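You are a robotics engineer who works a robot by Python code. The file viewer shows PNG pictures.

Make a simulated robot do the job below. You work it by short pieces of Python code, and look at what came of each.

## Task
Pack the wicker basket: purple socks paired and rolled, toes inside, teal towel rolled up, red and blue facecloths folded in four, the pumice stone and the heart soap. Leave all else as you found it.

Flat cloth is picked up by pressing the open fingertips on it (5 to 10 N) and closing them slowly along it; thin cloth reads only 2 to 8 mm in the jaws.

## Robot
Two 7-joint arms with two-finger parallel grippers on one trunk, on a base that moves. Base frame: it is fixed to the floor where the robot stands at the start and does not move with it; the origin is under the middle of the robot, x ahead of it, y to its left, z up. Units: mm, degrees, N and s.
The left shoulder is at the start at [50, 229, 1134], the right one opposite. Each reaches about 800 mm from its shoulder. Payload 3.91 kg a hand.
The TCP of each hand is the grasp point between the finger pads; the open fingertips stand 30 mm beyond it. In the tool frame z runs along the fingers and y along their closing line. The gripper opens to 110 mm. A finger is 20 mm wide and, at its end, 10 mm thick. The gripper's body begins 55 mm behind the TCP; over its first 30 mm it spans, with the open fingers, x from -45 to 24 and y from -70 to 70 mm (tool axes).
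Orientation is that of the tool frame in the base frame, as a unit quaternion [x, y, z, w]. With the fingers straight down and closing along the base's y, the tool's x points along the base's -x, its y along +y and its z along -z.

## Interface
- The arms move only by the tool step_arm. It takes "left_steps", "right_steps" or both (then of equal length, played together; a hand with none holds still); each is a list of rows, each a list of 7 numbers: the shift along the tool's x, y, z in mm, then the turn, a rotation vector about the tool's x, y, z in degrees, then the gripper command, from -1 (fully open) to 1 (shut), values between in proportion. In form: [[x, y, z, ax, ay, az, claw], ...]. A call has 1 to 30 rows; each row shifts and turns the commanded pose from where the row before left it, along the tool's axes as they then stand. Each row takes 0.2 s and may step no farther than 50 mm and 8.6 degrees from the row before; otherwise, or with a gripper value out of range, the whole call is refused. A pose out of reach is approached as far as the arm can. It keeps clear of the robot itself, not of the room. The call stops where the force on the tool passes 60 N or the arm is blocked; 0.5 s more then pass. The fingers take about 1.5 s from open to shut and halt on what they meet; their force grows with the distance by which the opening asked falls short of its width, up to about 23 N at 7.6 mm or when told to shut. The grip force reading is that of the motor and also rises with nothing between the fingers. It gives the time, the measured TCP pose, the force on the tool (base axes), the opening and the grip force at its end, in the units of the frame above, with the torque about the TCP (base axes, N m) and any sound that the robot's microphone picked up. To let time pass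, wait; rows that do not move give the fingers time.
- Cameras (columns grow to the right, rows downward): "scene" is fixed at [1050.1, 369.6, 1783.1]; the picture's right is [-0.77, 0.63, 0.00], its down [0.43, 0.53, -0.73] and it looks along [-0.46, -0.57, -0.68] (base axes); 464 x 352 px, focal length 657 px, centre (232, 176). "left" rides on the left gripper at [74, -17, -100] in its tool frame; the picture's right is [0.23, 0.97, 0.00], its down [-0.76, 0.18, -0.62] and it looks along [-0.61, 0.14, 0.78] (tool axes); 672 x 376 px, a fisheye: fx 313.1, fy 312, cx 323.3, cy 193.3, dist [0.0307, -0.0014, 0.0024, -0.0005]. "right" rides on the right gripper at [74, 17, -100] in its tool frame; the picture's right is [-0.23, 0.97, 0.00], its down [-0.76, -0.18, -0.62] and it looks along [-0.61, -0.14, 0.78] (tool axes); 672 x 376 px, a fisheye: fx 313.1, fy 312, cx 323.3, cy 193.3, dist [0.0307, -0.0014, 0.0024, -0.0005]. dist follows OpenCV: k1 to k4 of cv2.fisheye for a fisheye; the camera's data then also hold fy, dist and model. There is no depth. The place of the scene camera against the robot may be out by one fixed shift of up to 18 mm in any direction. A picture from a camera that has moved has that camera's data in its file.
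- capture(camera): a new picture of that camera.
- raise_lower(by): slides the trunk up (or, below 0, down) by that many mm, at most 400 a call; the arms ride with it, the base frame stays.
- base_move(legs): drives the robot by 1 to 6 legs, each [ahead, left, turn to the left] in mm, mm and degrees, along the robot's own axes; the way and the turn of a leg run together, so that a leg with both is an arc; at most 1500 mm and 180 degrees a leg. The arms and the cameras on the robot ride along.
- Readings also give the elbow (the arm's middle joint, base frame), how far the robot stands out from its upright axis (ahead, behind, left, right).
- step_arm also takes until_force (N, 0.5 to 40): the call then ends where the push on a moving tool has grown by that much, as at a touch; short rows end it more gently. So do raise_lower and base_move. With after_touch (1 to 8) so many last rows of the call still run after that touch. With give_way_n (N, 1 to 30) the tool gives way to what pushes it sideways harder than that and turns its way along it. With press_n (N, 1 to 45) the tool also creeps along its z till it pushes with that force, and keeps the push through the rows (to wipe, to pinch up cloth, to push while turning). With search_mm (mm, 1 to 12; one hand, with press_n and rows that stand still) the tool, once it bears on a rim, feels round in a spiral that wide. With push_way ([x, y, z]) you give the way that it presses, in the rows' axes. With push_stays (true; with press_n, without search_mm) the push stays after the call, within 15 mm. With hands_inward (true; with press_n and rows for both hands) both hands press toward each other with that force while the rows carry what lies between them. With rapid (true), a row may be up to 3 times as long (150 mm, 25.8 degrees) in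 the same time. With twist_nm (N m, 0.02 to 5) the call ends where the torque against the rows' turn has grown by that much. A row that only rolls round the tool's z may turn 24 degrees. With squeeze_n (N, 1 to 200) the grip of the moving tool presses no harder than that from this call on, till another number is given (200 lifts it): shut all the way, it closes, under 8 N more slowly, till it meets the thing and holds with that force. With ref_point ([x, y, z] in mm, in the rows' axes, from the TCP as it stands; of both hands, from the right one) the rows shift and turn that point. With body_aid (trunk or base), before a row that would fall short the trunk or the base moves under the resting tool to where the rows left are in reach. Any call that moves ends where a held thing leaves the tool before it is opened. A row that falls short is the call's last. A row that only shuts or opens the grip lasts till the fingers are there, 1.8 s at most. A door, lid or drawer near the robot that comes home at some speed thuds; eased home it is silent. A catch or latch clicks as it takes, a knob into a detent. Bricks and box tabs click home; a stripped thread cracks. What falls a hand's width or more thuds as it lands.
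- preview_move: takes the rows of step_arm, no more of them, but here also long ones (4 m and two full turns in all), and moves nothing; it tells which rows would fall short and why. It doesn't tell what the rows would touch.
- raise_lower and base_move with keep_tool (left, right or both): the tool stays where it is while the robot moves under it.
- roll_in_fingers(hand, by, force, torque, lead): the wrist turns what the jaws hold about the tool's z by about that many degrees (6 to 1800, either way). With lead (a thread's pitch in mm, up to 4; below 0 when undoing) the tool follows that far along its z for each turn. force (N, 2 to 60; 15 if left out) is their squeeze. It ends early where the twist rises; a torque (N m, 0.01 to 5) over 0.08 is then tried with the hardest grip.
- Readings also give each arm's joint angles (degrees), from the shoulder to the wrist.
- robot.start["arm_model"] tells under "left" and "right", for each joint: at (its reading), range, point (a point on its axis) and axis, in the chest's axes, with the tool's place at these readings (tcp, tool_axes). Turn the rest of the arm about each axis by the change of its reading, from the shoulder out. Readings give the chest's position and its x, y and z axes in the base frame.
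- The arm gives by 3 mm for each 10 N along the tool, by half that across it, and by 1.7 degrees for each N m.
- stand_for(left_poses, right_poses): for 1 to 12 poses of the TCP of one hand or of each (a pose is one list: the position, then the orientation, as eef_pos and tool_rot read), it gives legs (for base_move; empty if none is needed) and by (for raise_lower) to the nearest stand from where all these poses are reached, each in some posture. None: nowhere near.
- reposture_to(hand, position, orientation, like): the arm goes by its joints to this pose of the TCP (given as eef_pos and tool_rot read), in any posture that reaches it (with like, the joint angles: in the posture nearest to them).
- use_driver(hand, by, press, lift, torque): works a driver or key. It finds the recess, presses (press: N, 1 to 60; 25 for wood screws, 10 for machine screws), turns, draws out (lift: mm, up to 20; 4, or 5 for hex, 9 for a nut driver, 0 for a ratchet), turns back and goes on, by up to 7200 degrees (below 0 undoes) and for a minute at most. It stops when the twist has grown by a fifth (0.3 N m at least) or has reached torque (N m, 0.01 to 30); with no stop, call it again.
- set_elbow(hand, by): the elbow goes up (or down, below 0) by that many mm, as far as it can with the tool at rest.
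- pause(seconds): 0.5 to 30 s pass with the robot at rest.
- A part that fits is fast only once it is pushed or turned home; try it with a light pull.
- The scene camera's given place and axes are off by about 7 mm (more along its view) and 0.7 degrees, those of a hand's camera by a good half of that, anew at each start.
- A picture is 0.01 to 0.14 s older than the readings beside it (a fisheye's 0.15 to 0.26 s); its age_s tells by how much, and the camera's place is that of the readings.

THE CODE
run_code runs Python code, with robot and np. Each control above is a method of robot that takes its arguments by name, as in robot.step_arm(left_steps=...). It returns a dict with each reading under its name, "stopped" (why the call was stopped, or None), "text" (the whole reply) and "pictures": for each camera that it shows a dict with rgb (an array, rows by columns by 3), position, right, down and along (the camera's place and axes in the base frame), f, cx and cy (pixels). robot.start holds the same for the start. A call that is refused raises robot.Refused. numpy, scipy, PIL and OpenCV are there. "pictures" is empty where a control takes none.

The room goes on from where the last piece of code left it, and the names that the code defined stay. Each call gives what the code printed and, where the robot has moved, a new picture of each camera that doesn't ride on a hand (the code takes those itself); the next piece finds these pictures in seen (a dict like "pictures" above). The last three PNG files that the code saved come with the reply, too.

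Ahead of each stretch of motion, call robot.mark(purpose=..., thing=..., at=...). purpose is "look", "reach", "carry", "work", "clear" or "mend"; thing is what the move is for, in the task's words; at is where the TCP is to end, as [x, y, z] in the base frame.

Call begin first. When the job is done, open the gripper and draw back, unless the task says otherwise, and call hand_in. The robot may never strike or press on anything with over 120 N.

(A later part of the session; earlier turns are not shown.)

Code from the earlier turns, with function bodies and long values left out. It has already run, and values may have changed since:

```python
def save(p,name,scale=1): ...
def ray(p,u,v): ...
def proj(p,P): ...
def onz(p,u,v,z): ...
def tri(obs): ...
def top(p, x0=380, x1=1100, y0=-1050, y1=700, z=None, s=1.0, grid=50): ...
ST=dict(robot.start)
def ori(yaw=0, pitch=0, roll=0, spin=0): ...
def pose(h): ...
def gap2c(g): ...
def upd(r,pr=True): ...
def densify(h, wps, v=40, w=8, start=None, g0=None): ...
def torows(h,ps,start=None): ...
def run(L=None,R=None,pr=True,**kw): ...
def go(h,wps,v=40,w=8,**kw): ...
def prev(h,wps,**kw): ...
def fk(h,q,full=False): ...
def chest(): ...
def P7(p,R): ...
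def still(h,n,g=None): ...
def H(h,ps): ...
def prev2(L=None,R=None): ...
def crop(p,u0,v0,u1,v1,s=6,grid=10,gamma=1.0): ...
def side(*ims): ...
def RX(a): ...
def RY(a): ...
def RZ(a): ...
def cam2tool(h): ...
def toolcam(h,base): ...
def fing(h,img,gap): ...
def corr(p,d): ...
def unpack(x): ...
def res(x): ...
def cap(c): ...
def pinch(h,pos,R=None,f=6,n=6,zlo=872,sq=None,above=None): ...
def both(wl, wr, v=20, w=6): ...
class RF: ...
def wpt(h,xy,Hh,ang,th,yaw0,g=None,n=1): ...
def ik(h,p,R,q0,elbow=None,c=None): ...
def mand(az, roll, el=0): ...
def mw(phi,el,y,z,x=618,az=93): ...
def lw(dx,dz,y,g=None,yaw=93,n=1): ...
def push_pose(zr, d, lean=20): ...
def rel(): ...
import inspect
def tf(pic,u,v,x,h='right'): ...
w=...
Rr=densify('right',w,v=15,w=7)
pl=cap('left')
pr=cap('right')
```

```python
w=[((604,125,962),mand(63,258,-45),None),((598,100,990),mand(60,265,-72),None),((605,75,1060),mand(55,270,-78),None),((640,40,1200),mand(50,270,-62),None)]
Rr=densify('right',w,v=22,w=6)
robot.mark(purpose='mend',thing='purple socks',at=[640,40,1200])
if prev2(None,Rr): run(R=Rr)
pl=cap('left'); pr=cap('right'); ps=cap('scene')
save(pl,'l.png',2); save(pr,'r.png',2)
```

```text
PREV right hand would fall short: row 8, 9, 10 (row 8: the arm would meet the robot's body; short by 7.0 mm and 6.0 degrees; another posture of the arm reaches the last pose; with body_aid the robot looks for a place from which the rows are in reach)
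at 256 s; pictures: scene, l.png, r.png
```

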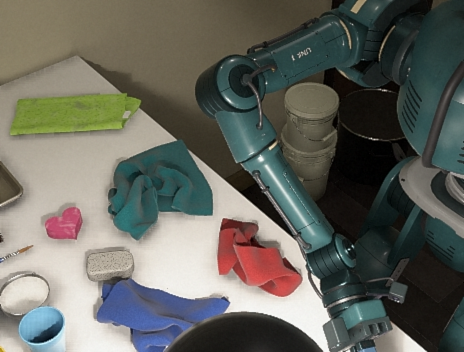

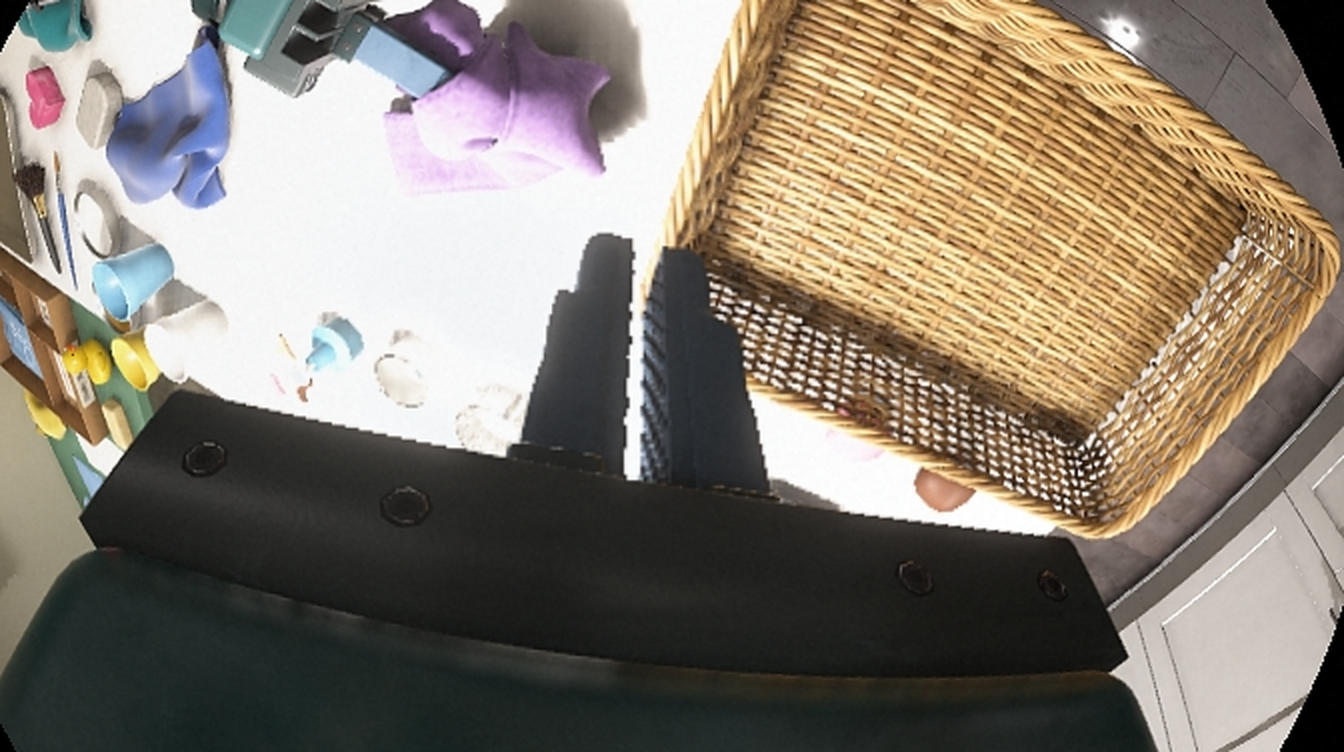

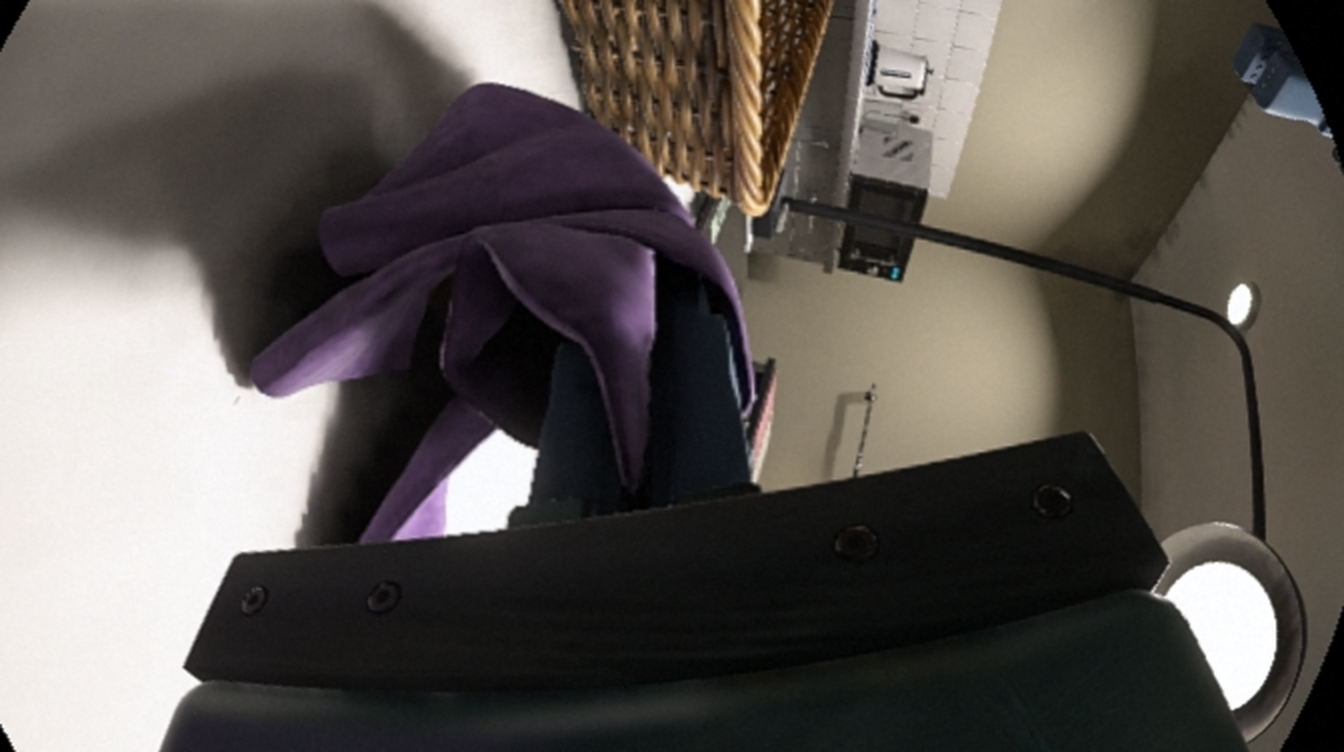

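```python
for dx,dy in ((10,-10),(20,-25),(35,-35),(50,-45)):
    w=[((604+dx*.6,125+dy*.6,962),mand(63,258,-45),None),((598+dx,100+dy,990),mand(60,265,-72),None),((605+dx,70+dy,1060),mand(55,270,-78),None),((650,10,1200),mand(50,270,-62),None)]
    Rr=densify('right',w,v=22,w=6)
    if prev2(None,Rr):
        robot.mark(purpose='mend',thing='purple socks',at=[650,10,1200]); print(dx,dy); run(R=Rr); break
pl=cap('left'); pr=cap('right'); ps=cap('scene')
save(pl,'l.png',2); save(pr,'r.png',2)
```

```text
PREV every row is in reach
10 -10
t 261.0 stopped None
  left [ 574.5  309.6 1134.7] F [0.3, 0.1, 0.1] gap 5.1 gf 0.1 q [ 115   77  -98  115  -67   92 -134]
  right [ 650.5    8.3 1199.1] F [0.4, -0.1, 0.1] gap 2.8 gf 22.8 q [ 143   17 -124  102  131  -45  105]
at 261 s; pictures: scene, l.png, r.png
```

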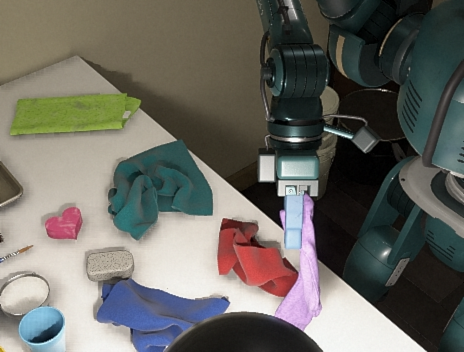

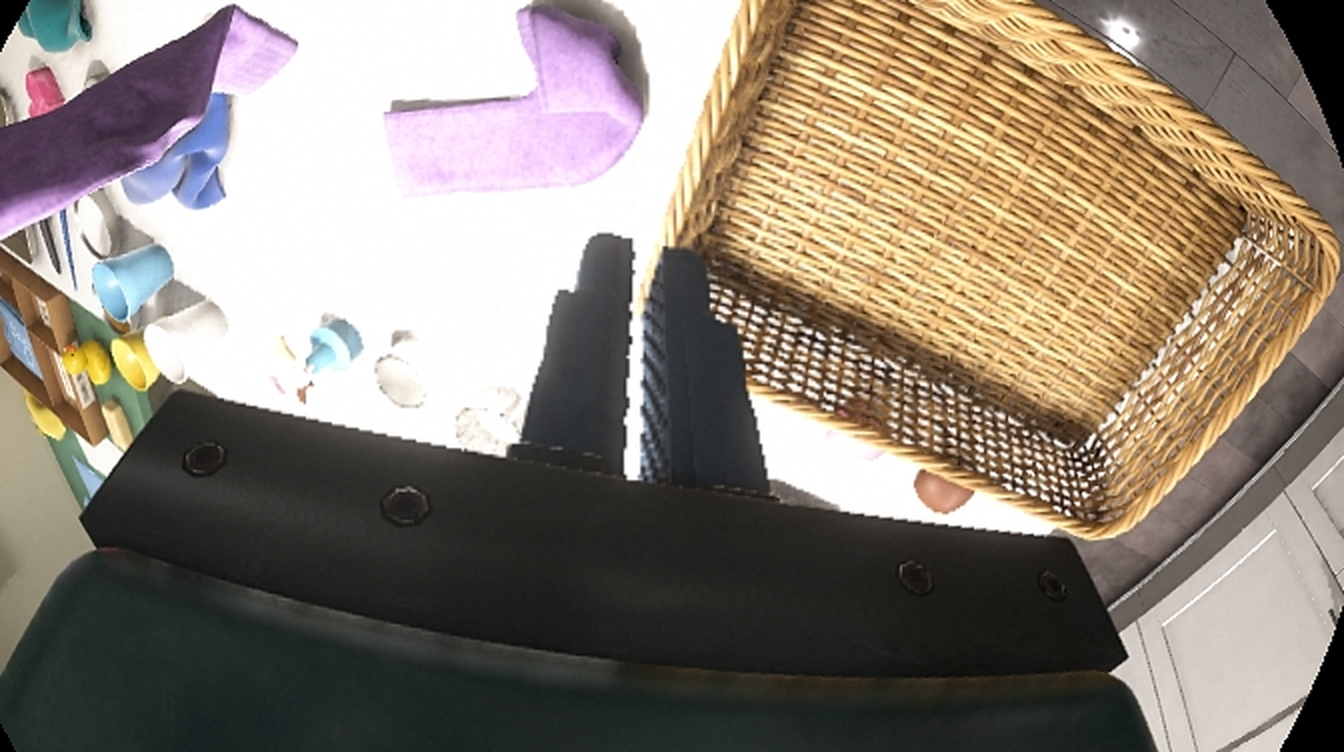

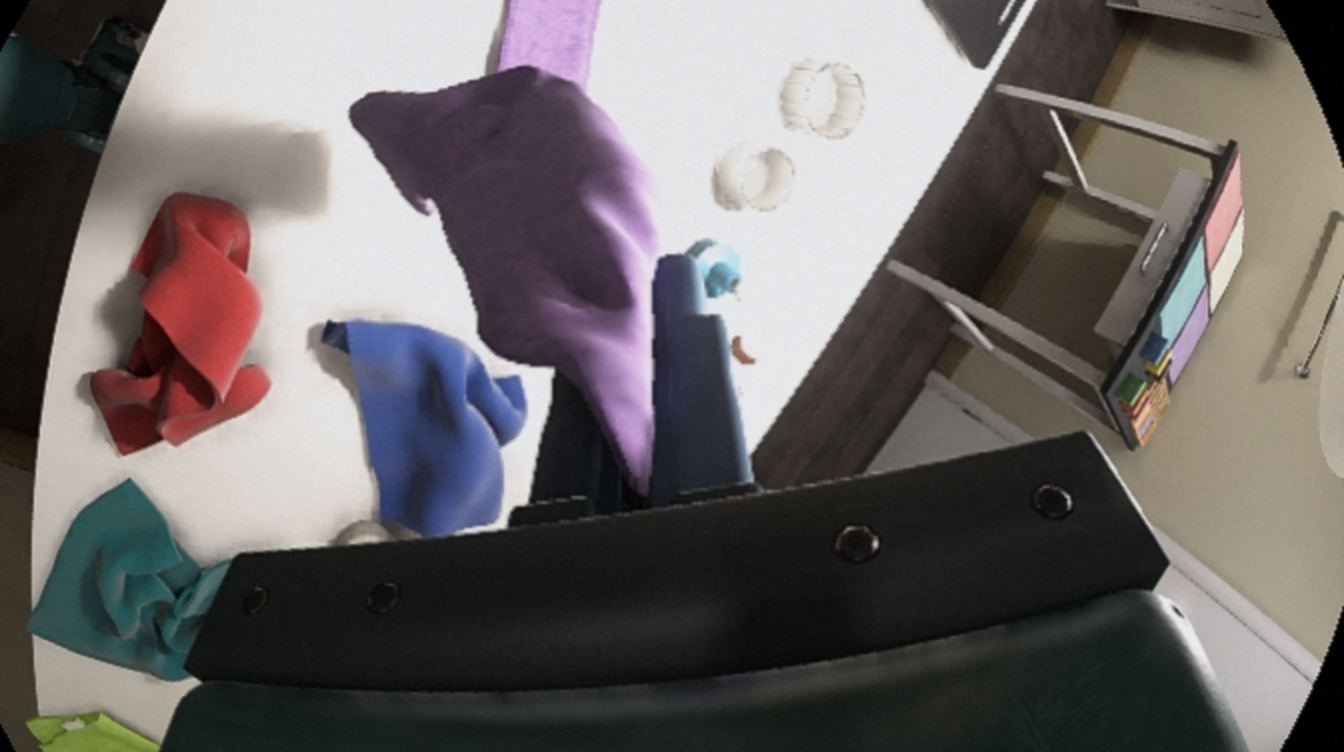

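```python
side(top(pl,430,900,-150,350,s=1.5),top(pr,430,900,-150,350,s=1.5)).save('a.png')
crop(pl,170,0,340,110,7,10,1.5).save('b.png')
crop(ps,230,150,380,352,5,10,1).save('c.png')
```

```text
at 261 s; pictures: a.png, b.png, c.png
```

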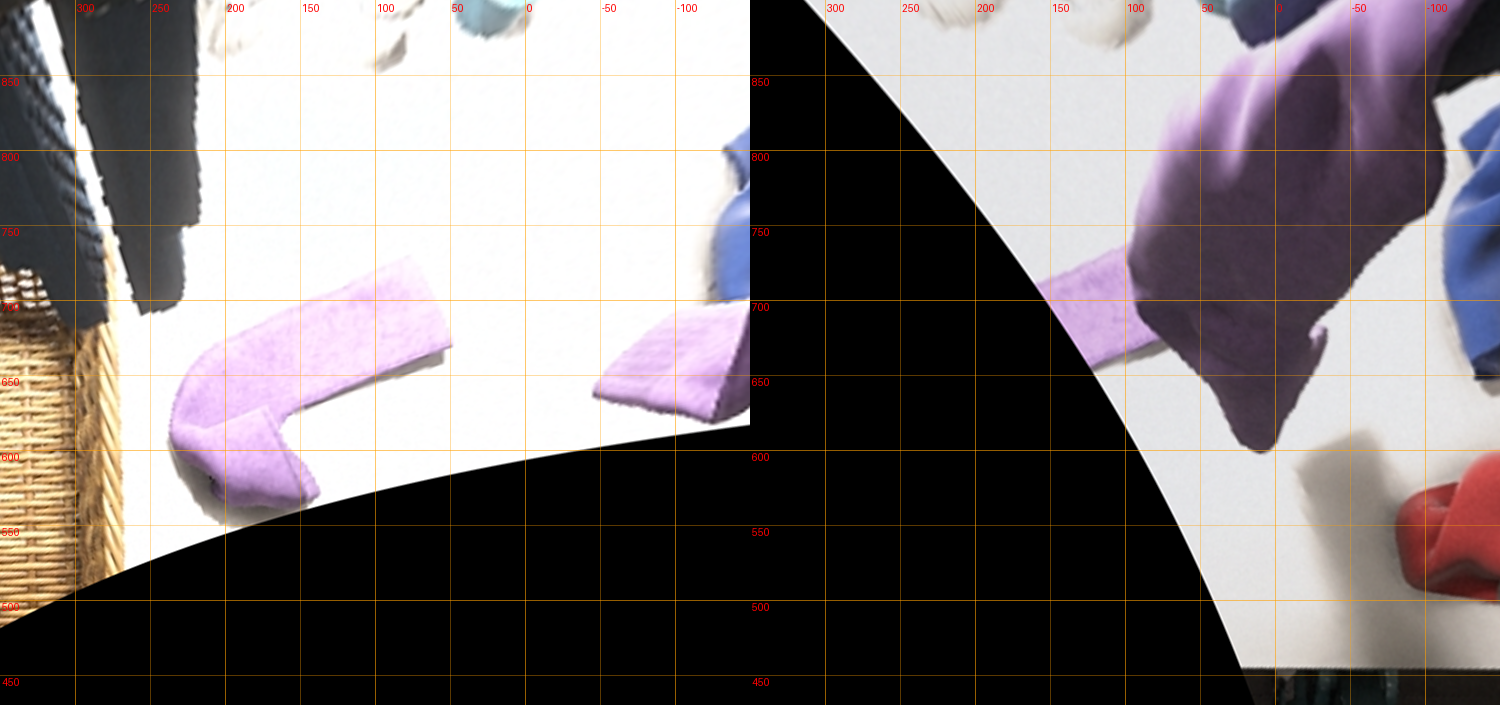

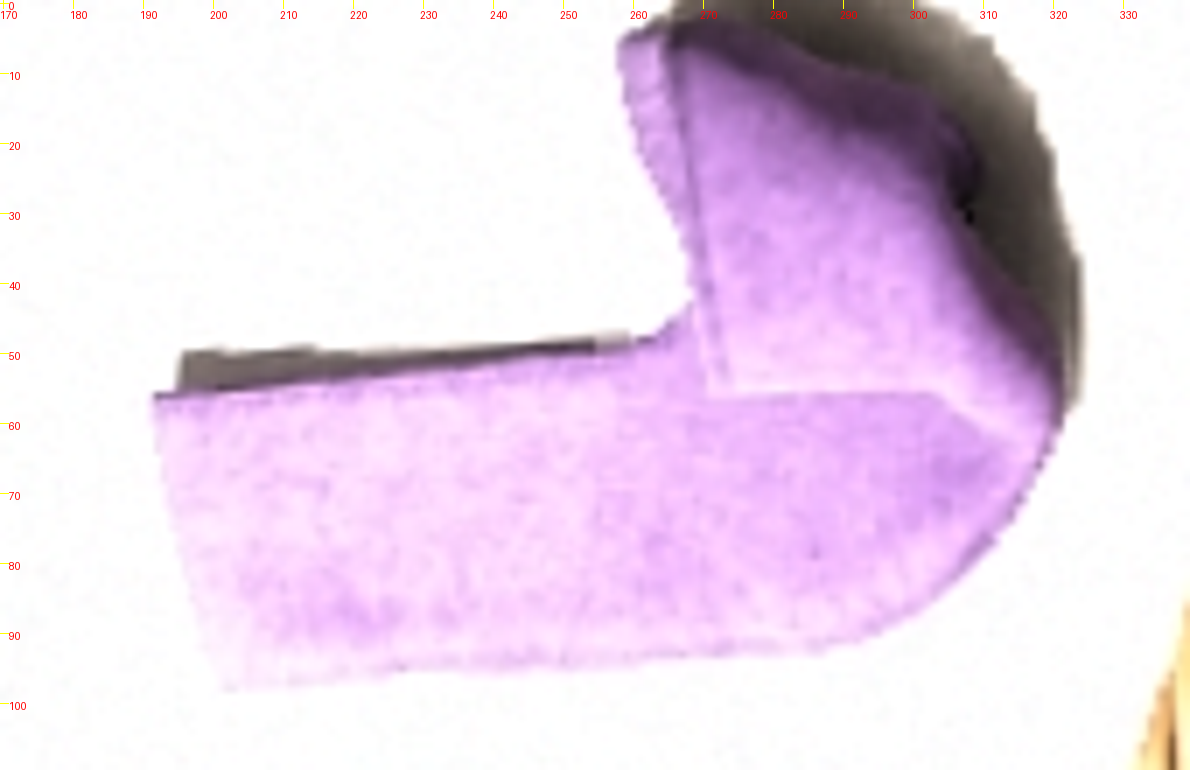

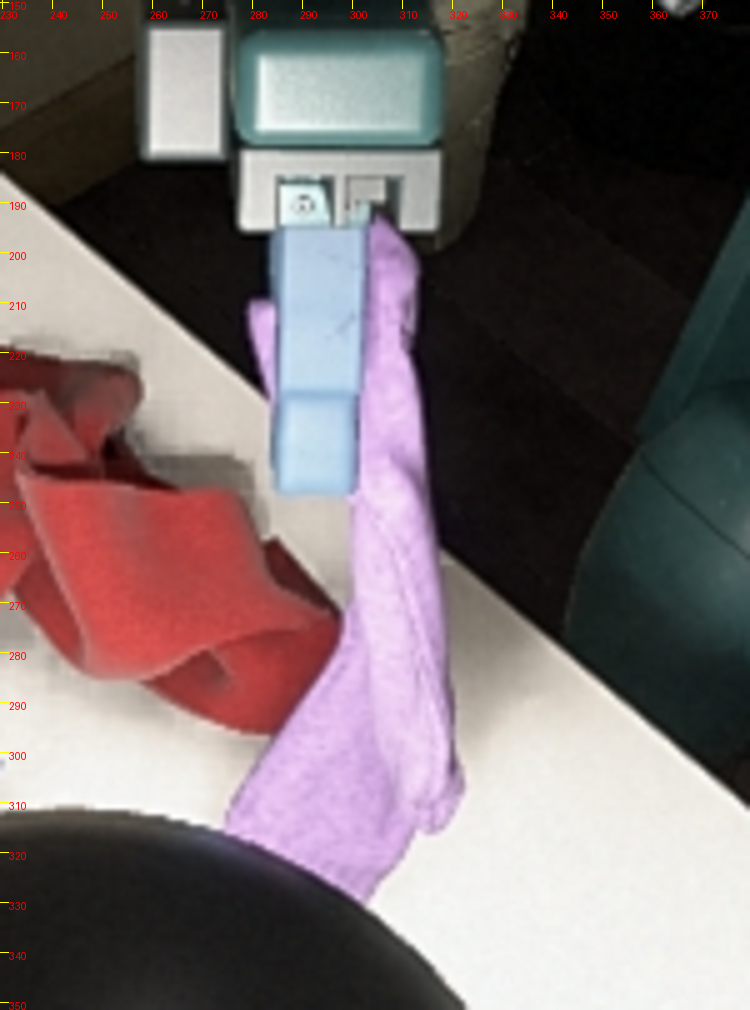

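```python
robot.mark(purpose='mend',thing='purple socks',at=[674,123,881])
Rp=ori(23)
L=densify('left',[((625,195,1040),ori(15,0,-6),30),((674,123,925),Rp,42),((674,123,893),Rp,42)],v=35,w=6)
if prev2(L):
    run(L=L,pr=False)
    r=pinch('left',(674,123),Rp,f=6,n=6,zlo=872,sq=200)
    r=run(L=still('left',1,0))
pl=cap('left'); save(pl,'l.png',2)
```

```text
PREV every row is in reach
t 268.2 stopped None
  left [674.  123.3 882.2] F [0.7, -0.5, 6.2] gap 3.5 gf 22.6 q [  88   28 -113   90  -92   66  -94]
  right [ 650.1    8.3 1198.9] F [0.6, -0.5, 0.2] gap 2.8 gf 23.6 q [ 143   17 -125  102  132  -45  104]
t 268.5 stopped None
  left [674.  123.3 882.2] F [0.7, -0.5, 6.0] gap 3.5 gf 23.0 q [  88   28 -113   90  -92   66  -94]
  right [ 650.1    8.3 1198.9] F [0.6, -0.4, 0.3] gap 2.8 gf 23.2 q [ 143   17 -125  102  132  -45  104]
at 269 s; pictures: scene, l.png
```

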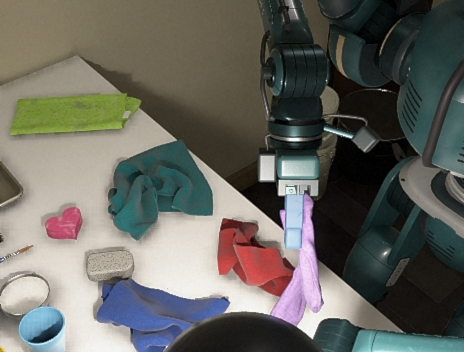

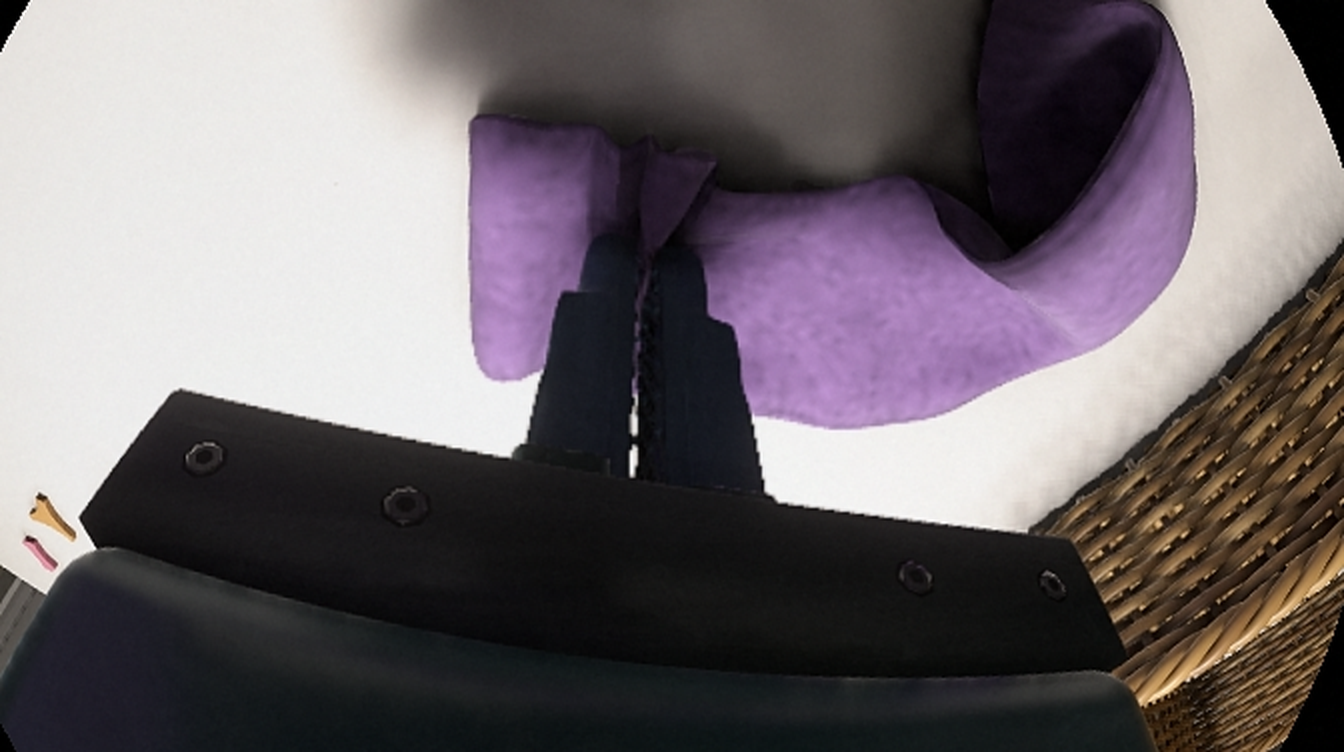

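```python
L=densify('left',[((672,128,930),Rp,None),((660,185,1090),ori(45),None),((655,225,1190),ori(65),None)],v=25,w=6)
Rr=densify('right',[((640,8,1205),mand(52,270,-60),None,4),((545,5,1215),mand(80,270,-42),None,10)],v=20,w=5)
robot.mark(purpose='mend',thing='purple socks',at=[545,5,1215])
if prev2(L,Rr): run(L=L,R=Rr)
pl=cap('left'); pr=cap('right'); ps=cap('scene')
save(pl,'l.png',2); save(pr,'r.png',2); save(ps,'s.png',2)
```

```text
PREV every row is in reach
t 271.9 stopped None
  left [ 656.   222.7 1188.9] F [0.0, -0.1, -0.2] gap 3.2 gf 23.1 q [ 121   45 -102   95  -68  100  -66]
  right [ 545.3    5.  1214.5] F [-0.6, -0.7, 0.0] gap 2.8 gf 22.3 q [ 136   40 -112  125  131  -32   81]
at 272 s; pictures: scene, l.png, r.png, s.png
```

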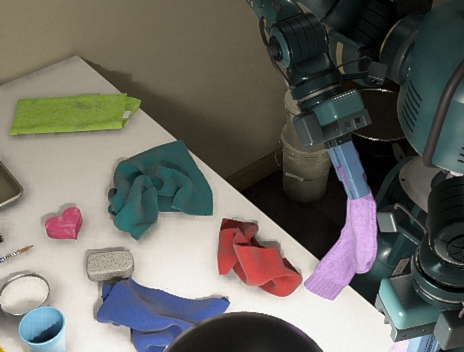

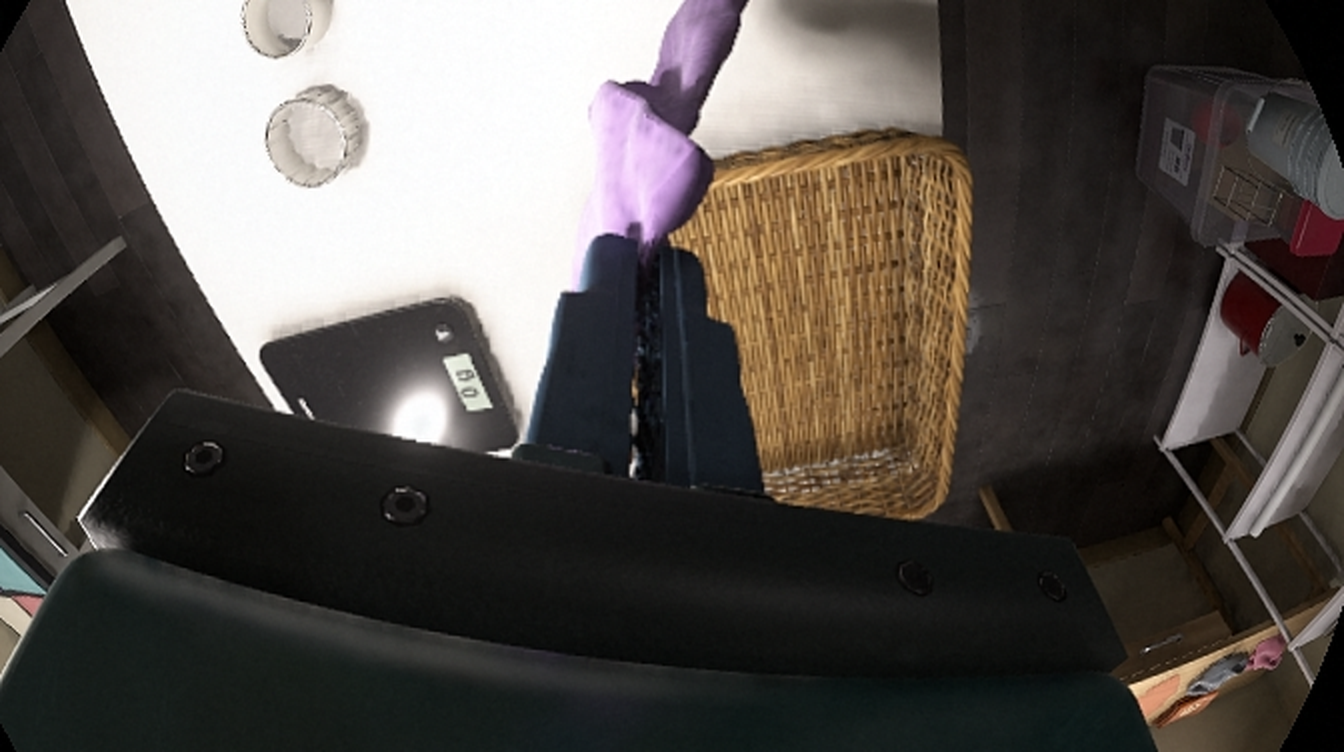

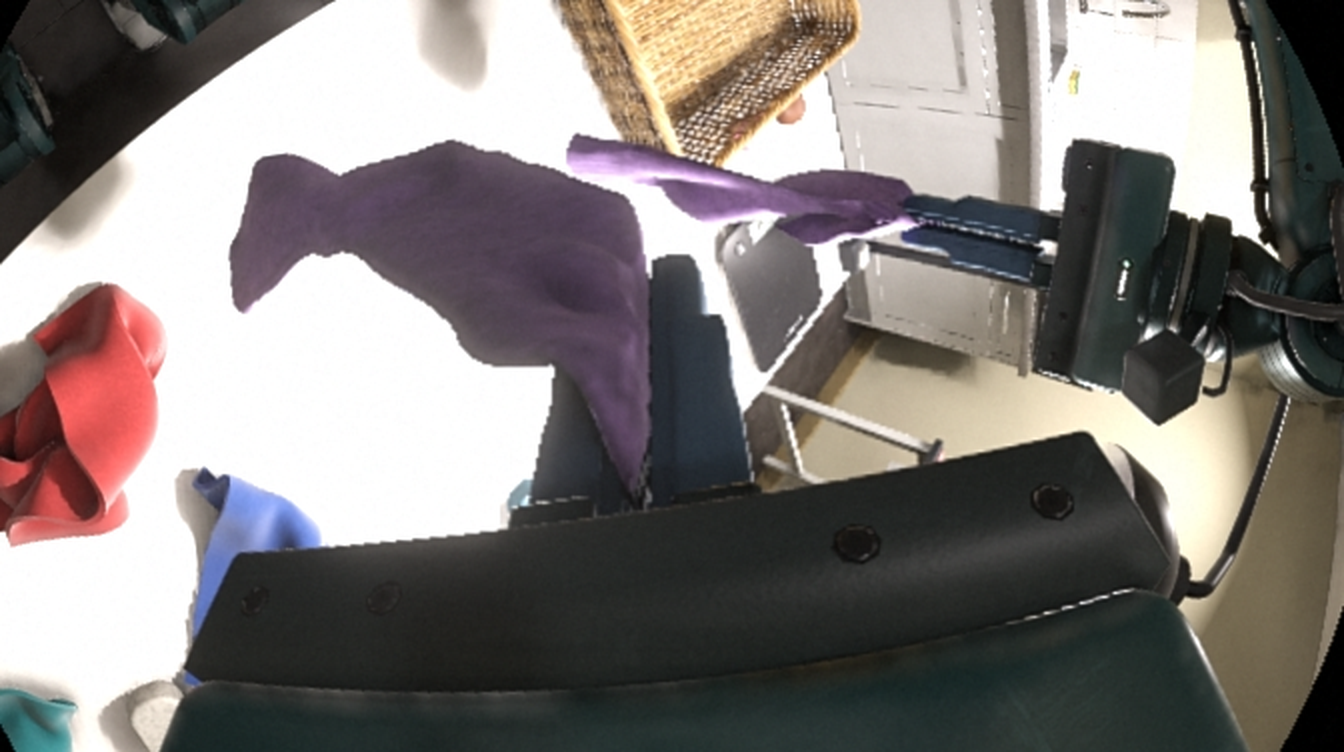

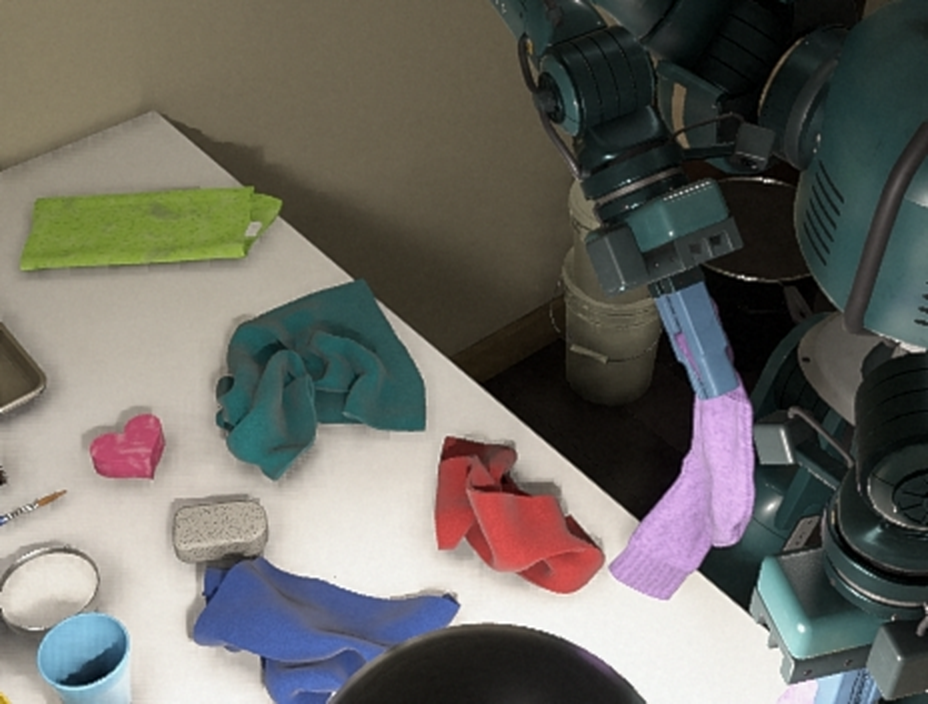

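```python
print(tri([(ps,305,284),(pr,120,156)]),tri([(ps,333,299),(pr,132,78)]),tri([(ps,368,270),(pr,225,71)]))
print(tri([(ps,305,284),(pr,132,78)]),tri([(ps,333,299),(pr,120,156)]))
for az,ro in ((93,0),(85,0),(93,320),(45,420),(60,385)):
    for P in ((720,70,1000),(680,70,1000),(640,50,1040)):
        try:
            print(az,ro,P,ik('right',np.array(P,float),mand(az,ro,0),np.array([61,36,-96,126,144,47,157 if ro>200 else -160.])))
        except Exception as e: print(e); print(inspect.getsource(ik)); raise
```

```text
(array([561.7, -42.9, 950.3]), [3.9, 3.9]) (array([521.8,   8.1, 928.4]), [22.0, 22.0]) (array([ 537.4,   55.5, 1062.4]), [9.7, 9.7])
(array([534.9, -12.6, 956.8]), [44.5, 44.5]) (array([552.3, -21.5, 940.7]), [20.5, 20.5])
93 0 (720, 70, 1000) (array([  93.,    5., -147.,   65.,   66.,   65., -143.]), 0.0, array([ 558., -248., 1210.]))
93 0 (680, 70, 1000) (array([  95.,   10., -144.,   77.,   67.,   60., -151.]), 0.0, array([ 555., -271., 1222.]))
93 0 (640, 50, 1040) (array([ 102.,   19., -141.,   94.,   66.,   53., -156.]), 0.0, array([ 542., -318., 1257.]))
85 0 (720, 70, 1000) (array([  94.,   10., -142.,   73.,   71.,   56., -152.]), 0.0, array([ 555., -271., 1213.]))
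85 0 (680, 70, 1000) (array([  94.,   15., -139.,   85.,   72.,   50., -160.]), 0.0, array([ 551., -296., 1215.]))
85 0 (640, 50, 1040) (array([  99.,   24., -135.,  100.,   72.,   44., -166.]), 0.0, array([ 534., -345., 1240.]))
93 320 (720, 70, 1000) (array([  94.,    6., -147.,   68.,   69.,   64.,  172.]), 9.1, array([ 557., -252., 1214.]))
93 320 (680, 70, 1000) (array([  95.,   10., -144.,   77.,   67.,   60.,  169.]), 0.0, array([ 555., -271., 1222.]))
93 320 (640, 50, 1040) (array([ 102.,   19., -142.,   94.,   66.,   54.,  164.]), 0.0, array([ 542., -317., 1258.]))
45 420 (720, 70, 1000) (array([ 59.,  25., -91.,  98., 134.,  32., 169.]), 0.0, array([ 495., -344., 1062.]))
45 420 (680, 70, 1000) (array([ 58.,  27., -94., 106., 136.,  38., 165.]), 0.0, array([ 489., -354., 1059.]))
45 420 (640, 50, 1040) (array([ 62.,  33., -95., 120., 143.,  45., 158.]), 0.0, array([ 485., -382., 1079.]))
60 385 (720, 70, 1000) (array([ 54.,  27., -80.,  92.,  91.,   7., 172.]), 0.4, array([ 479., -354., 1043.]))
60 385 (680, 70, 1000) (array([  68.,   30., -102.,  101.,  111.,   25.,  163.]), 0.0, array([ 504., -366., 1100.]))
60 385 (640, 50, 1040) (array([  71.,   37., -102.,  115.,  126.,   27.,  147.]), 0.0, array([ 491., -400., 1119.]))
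at 272 s; pictures: none, as the robot has not moved
```

```python
w=[((505,-12,1165),mand(85,270,-42),None),((520,3,1125),mand(88,270,-42),None),((568,48,1048),mand(90,270,-42),None),((618,74,988),mand(90,270,-42),None),((692,85,928),mand(90,270,-42),None),((742,87,903),mand(90,270,-42),None)]
Rr=densify('right',w,v=20,w=5)
Rr2=densify('right',[(None,None,24,3),((785,87,908),None,None,3),((795,70,950),mand(88,262,-38),None),((740,-40,1040),mand(88,170,-15),None),((690,-85,1045),mand(88,2,-15),34)],v=30,w=8.3,start=Rr[-1][:2])
robot.mark(purpose='mend',thing='purple socks',at=[742,87,903])
if prev2(None,Rr) and prev2(None,Rr+Rr2):
    run(R=Rr)
    pr0=cap('right')
    robot.mark(purpose='clear',thing='purple socks',at=[690,-85,1045])
    run(R=Rr2)
    pr=cap('right'); save(pr0,'a.png',2); save(pr,'r.png',2); top(pr,430,900,-150,350,s=1.6).save('b.png')
```

```text
PREV every row is in reach
PREV right hand would fall short: row 27, 28, 29, 30 (row 27: joint 7 at its end (1 is at the shoulder); short by 3.0 mm and 9.0 degrees; another posture of the arm reaches the last pose; with body_aid the robot looks for a place from which the rows are in reach)
at 272 s; pictures: scene
```

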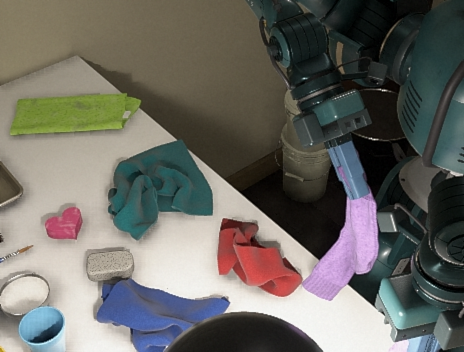

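```python
robot.mark(purpose='mend',thing='purple socks',at=[742,87,903])
run(R=Rr)
pr0=cap('right')
robot.mark(purpose='clear',thing='purple socks',at=[790,70,950])
go('right',[(None,None,24,3),((785,87,908),None,None,3),((790,70,950),mand(90,266,-36),None)],v=25,w=8)
pr=cap('right'); pl=cap('left'); ps=cap('scene'); save(pr0,'a.png',2); save(pr,'r.png',2); save(ps,'s.png',2)
for azf,elf in ((88,-15),(95,-10),(95,0),(100,-15),(105,-15)):
    print(azf,elf); prev2(None,densify('right',[((745,-20,1030),mand(azf,180,-12),None),((690,-70,1045),mand(azf,5,elf),34)],v=30,w=8.3))
```

```text
t 277.8 stopped None
  left [ 655.7  223.1 1188.8] F [0.1, 0.2, -0.5] gap 3.2 gf 23.8 q [ 121   45 -102   95  -68   99  -66]
  right [741.1  87.6 902.3] F [-0.3, -0.8, -0.5] gap 2.8 gf 22.7 q [ 74   9 -98  57 128 -42  24]
t 280.5 stopped None
  left [ 655.7  223.1 1189.1] F [0.1, 0.3, -0.2] gap 3.2 gf 23.2 q [ 121   45 -102   95  -68   99  -66]
  right [790.6  70.  951.1] F [-0.2, -0.6, -0.6] gap 24.4 gf 0.2 q [ 75   7 -91  44 136 -52   9]
88 -15
PREV right hand would fall short: row 24, 25, 26, 27, 28, 29, 30 (row 24: joint 7 at its end (1 is at the shoulder); short by 3.0 mm and 8.0 degrees; another posture of the arm reaches the last pose; with body_aid the robot looks for a place from which the rows are in reach)
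95 -10
PREV right hand would fall short: row 23, 24, 25, 26, 27, 28, 29, 30 (row 23: joint 7 at its end (1 is at the shoulder); short by 2.0 mm and 5.0 degrees; another posture of the arm reaches the last pose; with body_aid the robot looks for a place from which the rows are in reach)
95 0
PREV right hand would fall short: row 23, 24, 25, 26, 27, 28, 29, 30 (row 23: joint 7 at its end (1 is at the shoulder); short by 3.0 mm and 7.0 degrees; another posture of the arm reaches the last pose; with body_aid the robot looks for a place from which the rows are in reach)
100 -15
PREV right hand would fall short: row 23, 24, 25, 26, 27, 28, 29, 30 (row 23: joint 7 at its end (1 is at the shoulder); short by 3.0 mm and 8.0 degrees; another posture of the arm reaches the last pose; with body_aid the robot looks for a place from which the rows are in reach)
105 -15
PREV right hand would fall short: row 22, 23, 24, 25, 26, 27, 28, 29, 30 (row 22: joint 7 at its end (1 is at the shoulder); short by 1.0 mm and 4.0 degrees; another posture of the arm reaches the last pose; with body_aid the robot looks for a place from which the rows are in reach)
at 281 s; pictures: scene, a.png, r.png, s.png
```

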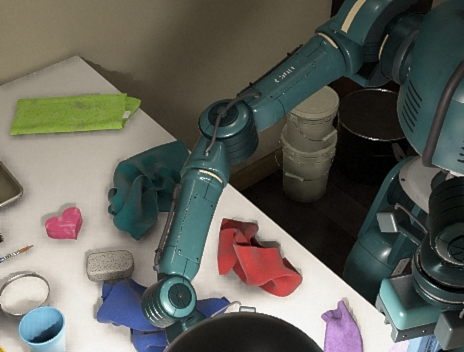

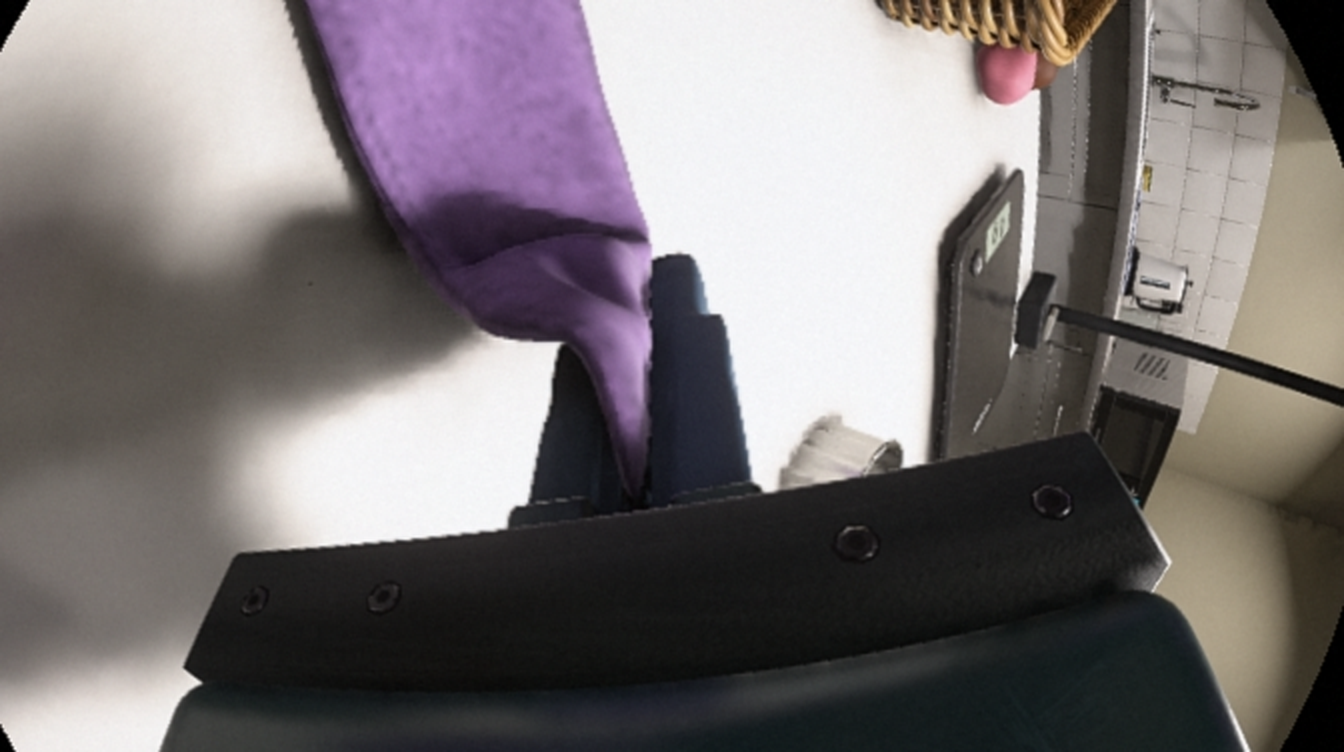

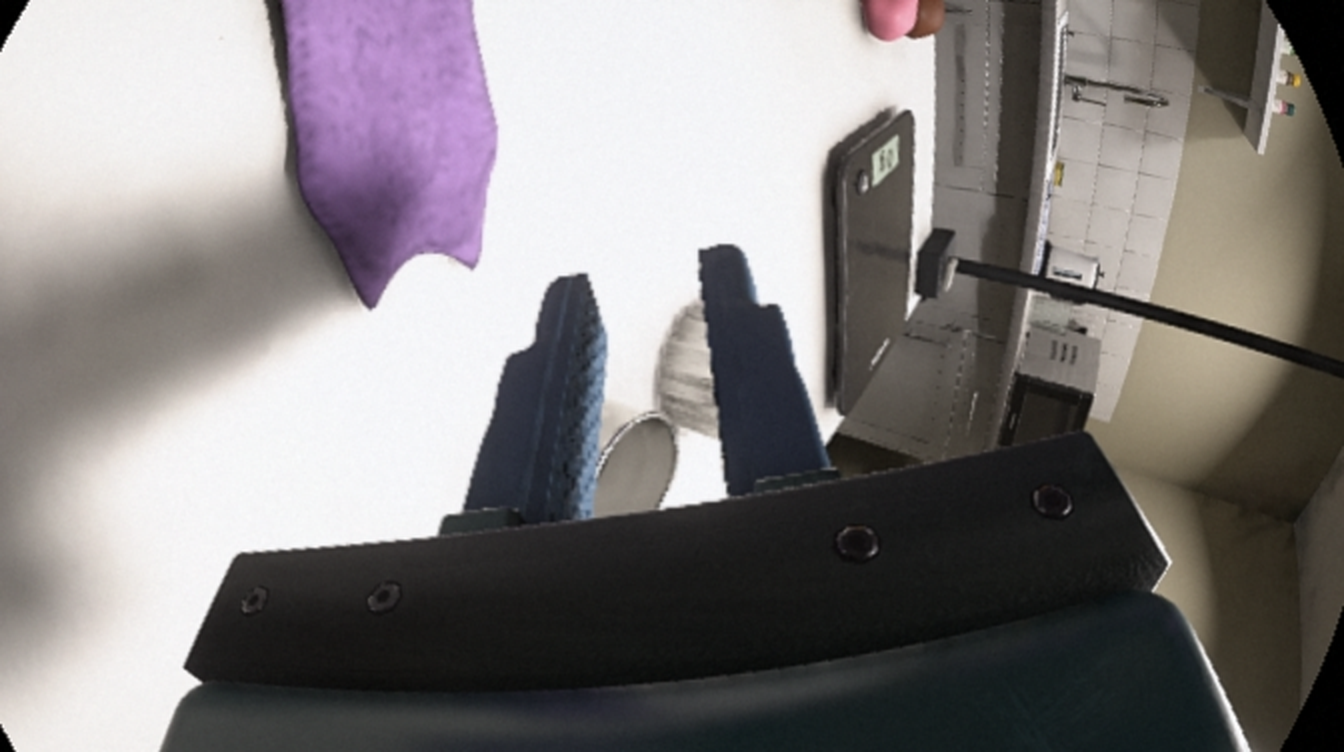

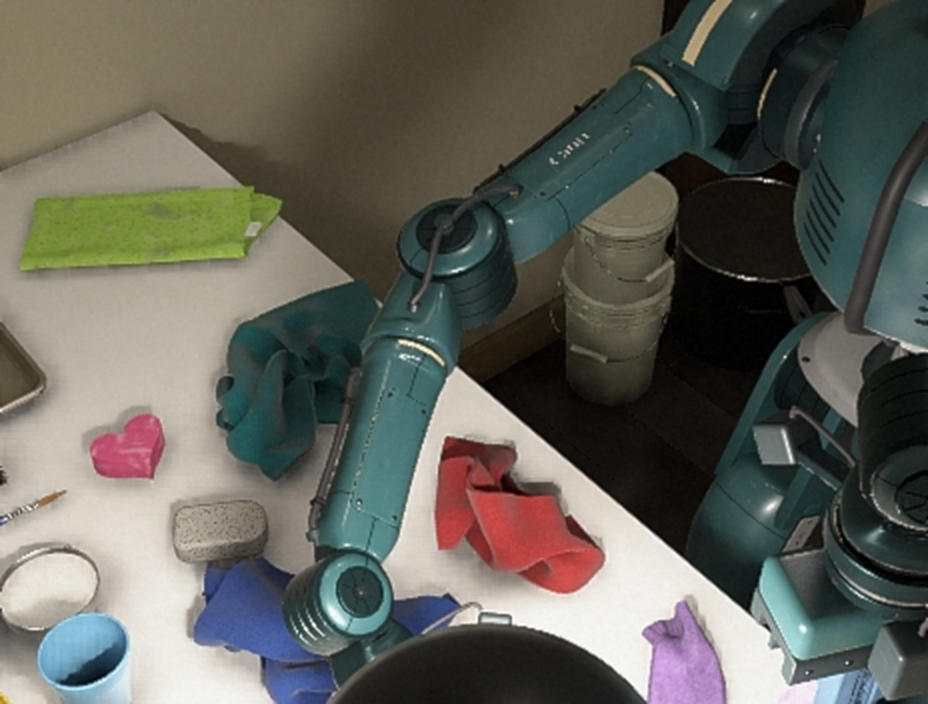

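```python
qc=np.array(ST['right_joint angles'])
P1=np.array([690,-70,1050.]);R1=mand(95,0,-8)
qt,e,el_=ik('right',P1,R1,np.array([102,19,-141,94,66,53,-156.]));print(qt,e,el_)
for a in np.linspace(0,1,9):
    o=fk('right',qc+(qt-qc)*a);print(round(a,2),np.round(o[0]),np.round(o[1].apply([0,0,1]) if hasattr(o[1],'apply') else o[1][:,2],2))
```

```text
[ 108.   30. -147.   84.   43.   63. -135.] 0.0 [ 514. -373. 1277.]
0.0 [ 593.   71. -259.] [ 0.    0.81 -0.58]
0.12 [ 638.   39. -264.] [ 0.26  0.69 -0.68]
0.25 [ 677.   10. -247.] [ 0.49  0.6  -0.63]
0.38 [ 699.  -10. -217.] [ 0.65  0.58 -0.49]
0.5 [ 698.  -19. -185.] [ 0.69  0.65 -0.33]
0.62 [ 674.  -22. -161.] [ 0.61  0.76 -0.2 ]
0.75 [ 629.  -28. -150.] [ 0.44  0.89 -0.14]
0.88 [ 567.  -43. -150.] [ 0.2   0.97 -0.12]
1.0 [ 495.  -73. -155.] [-0.09  0.99 -0.14]
at 281 s; pictures: none, as the robot has not moved
```

```python
done=False
for az1,el1,el2,elf in ((60,-12,3,-8),(50,-15,5,-8),(45,-15,8,-3)):
    w=[((735,10,1010),mand(az1,245,el1),None),((680,-50,1045),mand(az1+5,170,el2),None),((680,-70,1050),mand(90,80,min(el2,0)),None),((685,-75,1050),mand(95,2,elf),34)]
    Rr=densify('right',w,v=30,w=8.3);print(len(Rr))
    if prev2(None,Rr):
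        robot.mark(purpose='reach',thing='purple socks',at=[685,-75,1050]); run(R=Rr); done=True; break
if done:
    pr=cap('right'); save(pr,'r.png',2); top(pr,430,900,-150,350,s=1.6).save('b.png')
```

```text
37
PREV every row is in reach
t 289.0 stopped None
  left [ 655.7  223.1 1189. ] F [0.1, 0.4, -0.2] gap 3.2 gf 22.5 q [ 121   45 -102   95  -68   99  -66]
  right [ 685.6  -74.6 1050.4] F [-0.3, -1.5, -0.8] gap 33.4 gf 0.0 q [ 71  46 -86  86 -15  54 -95]
at 289 s; pictures: scene, r.png, b.png
```

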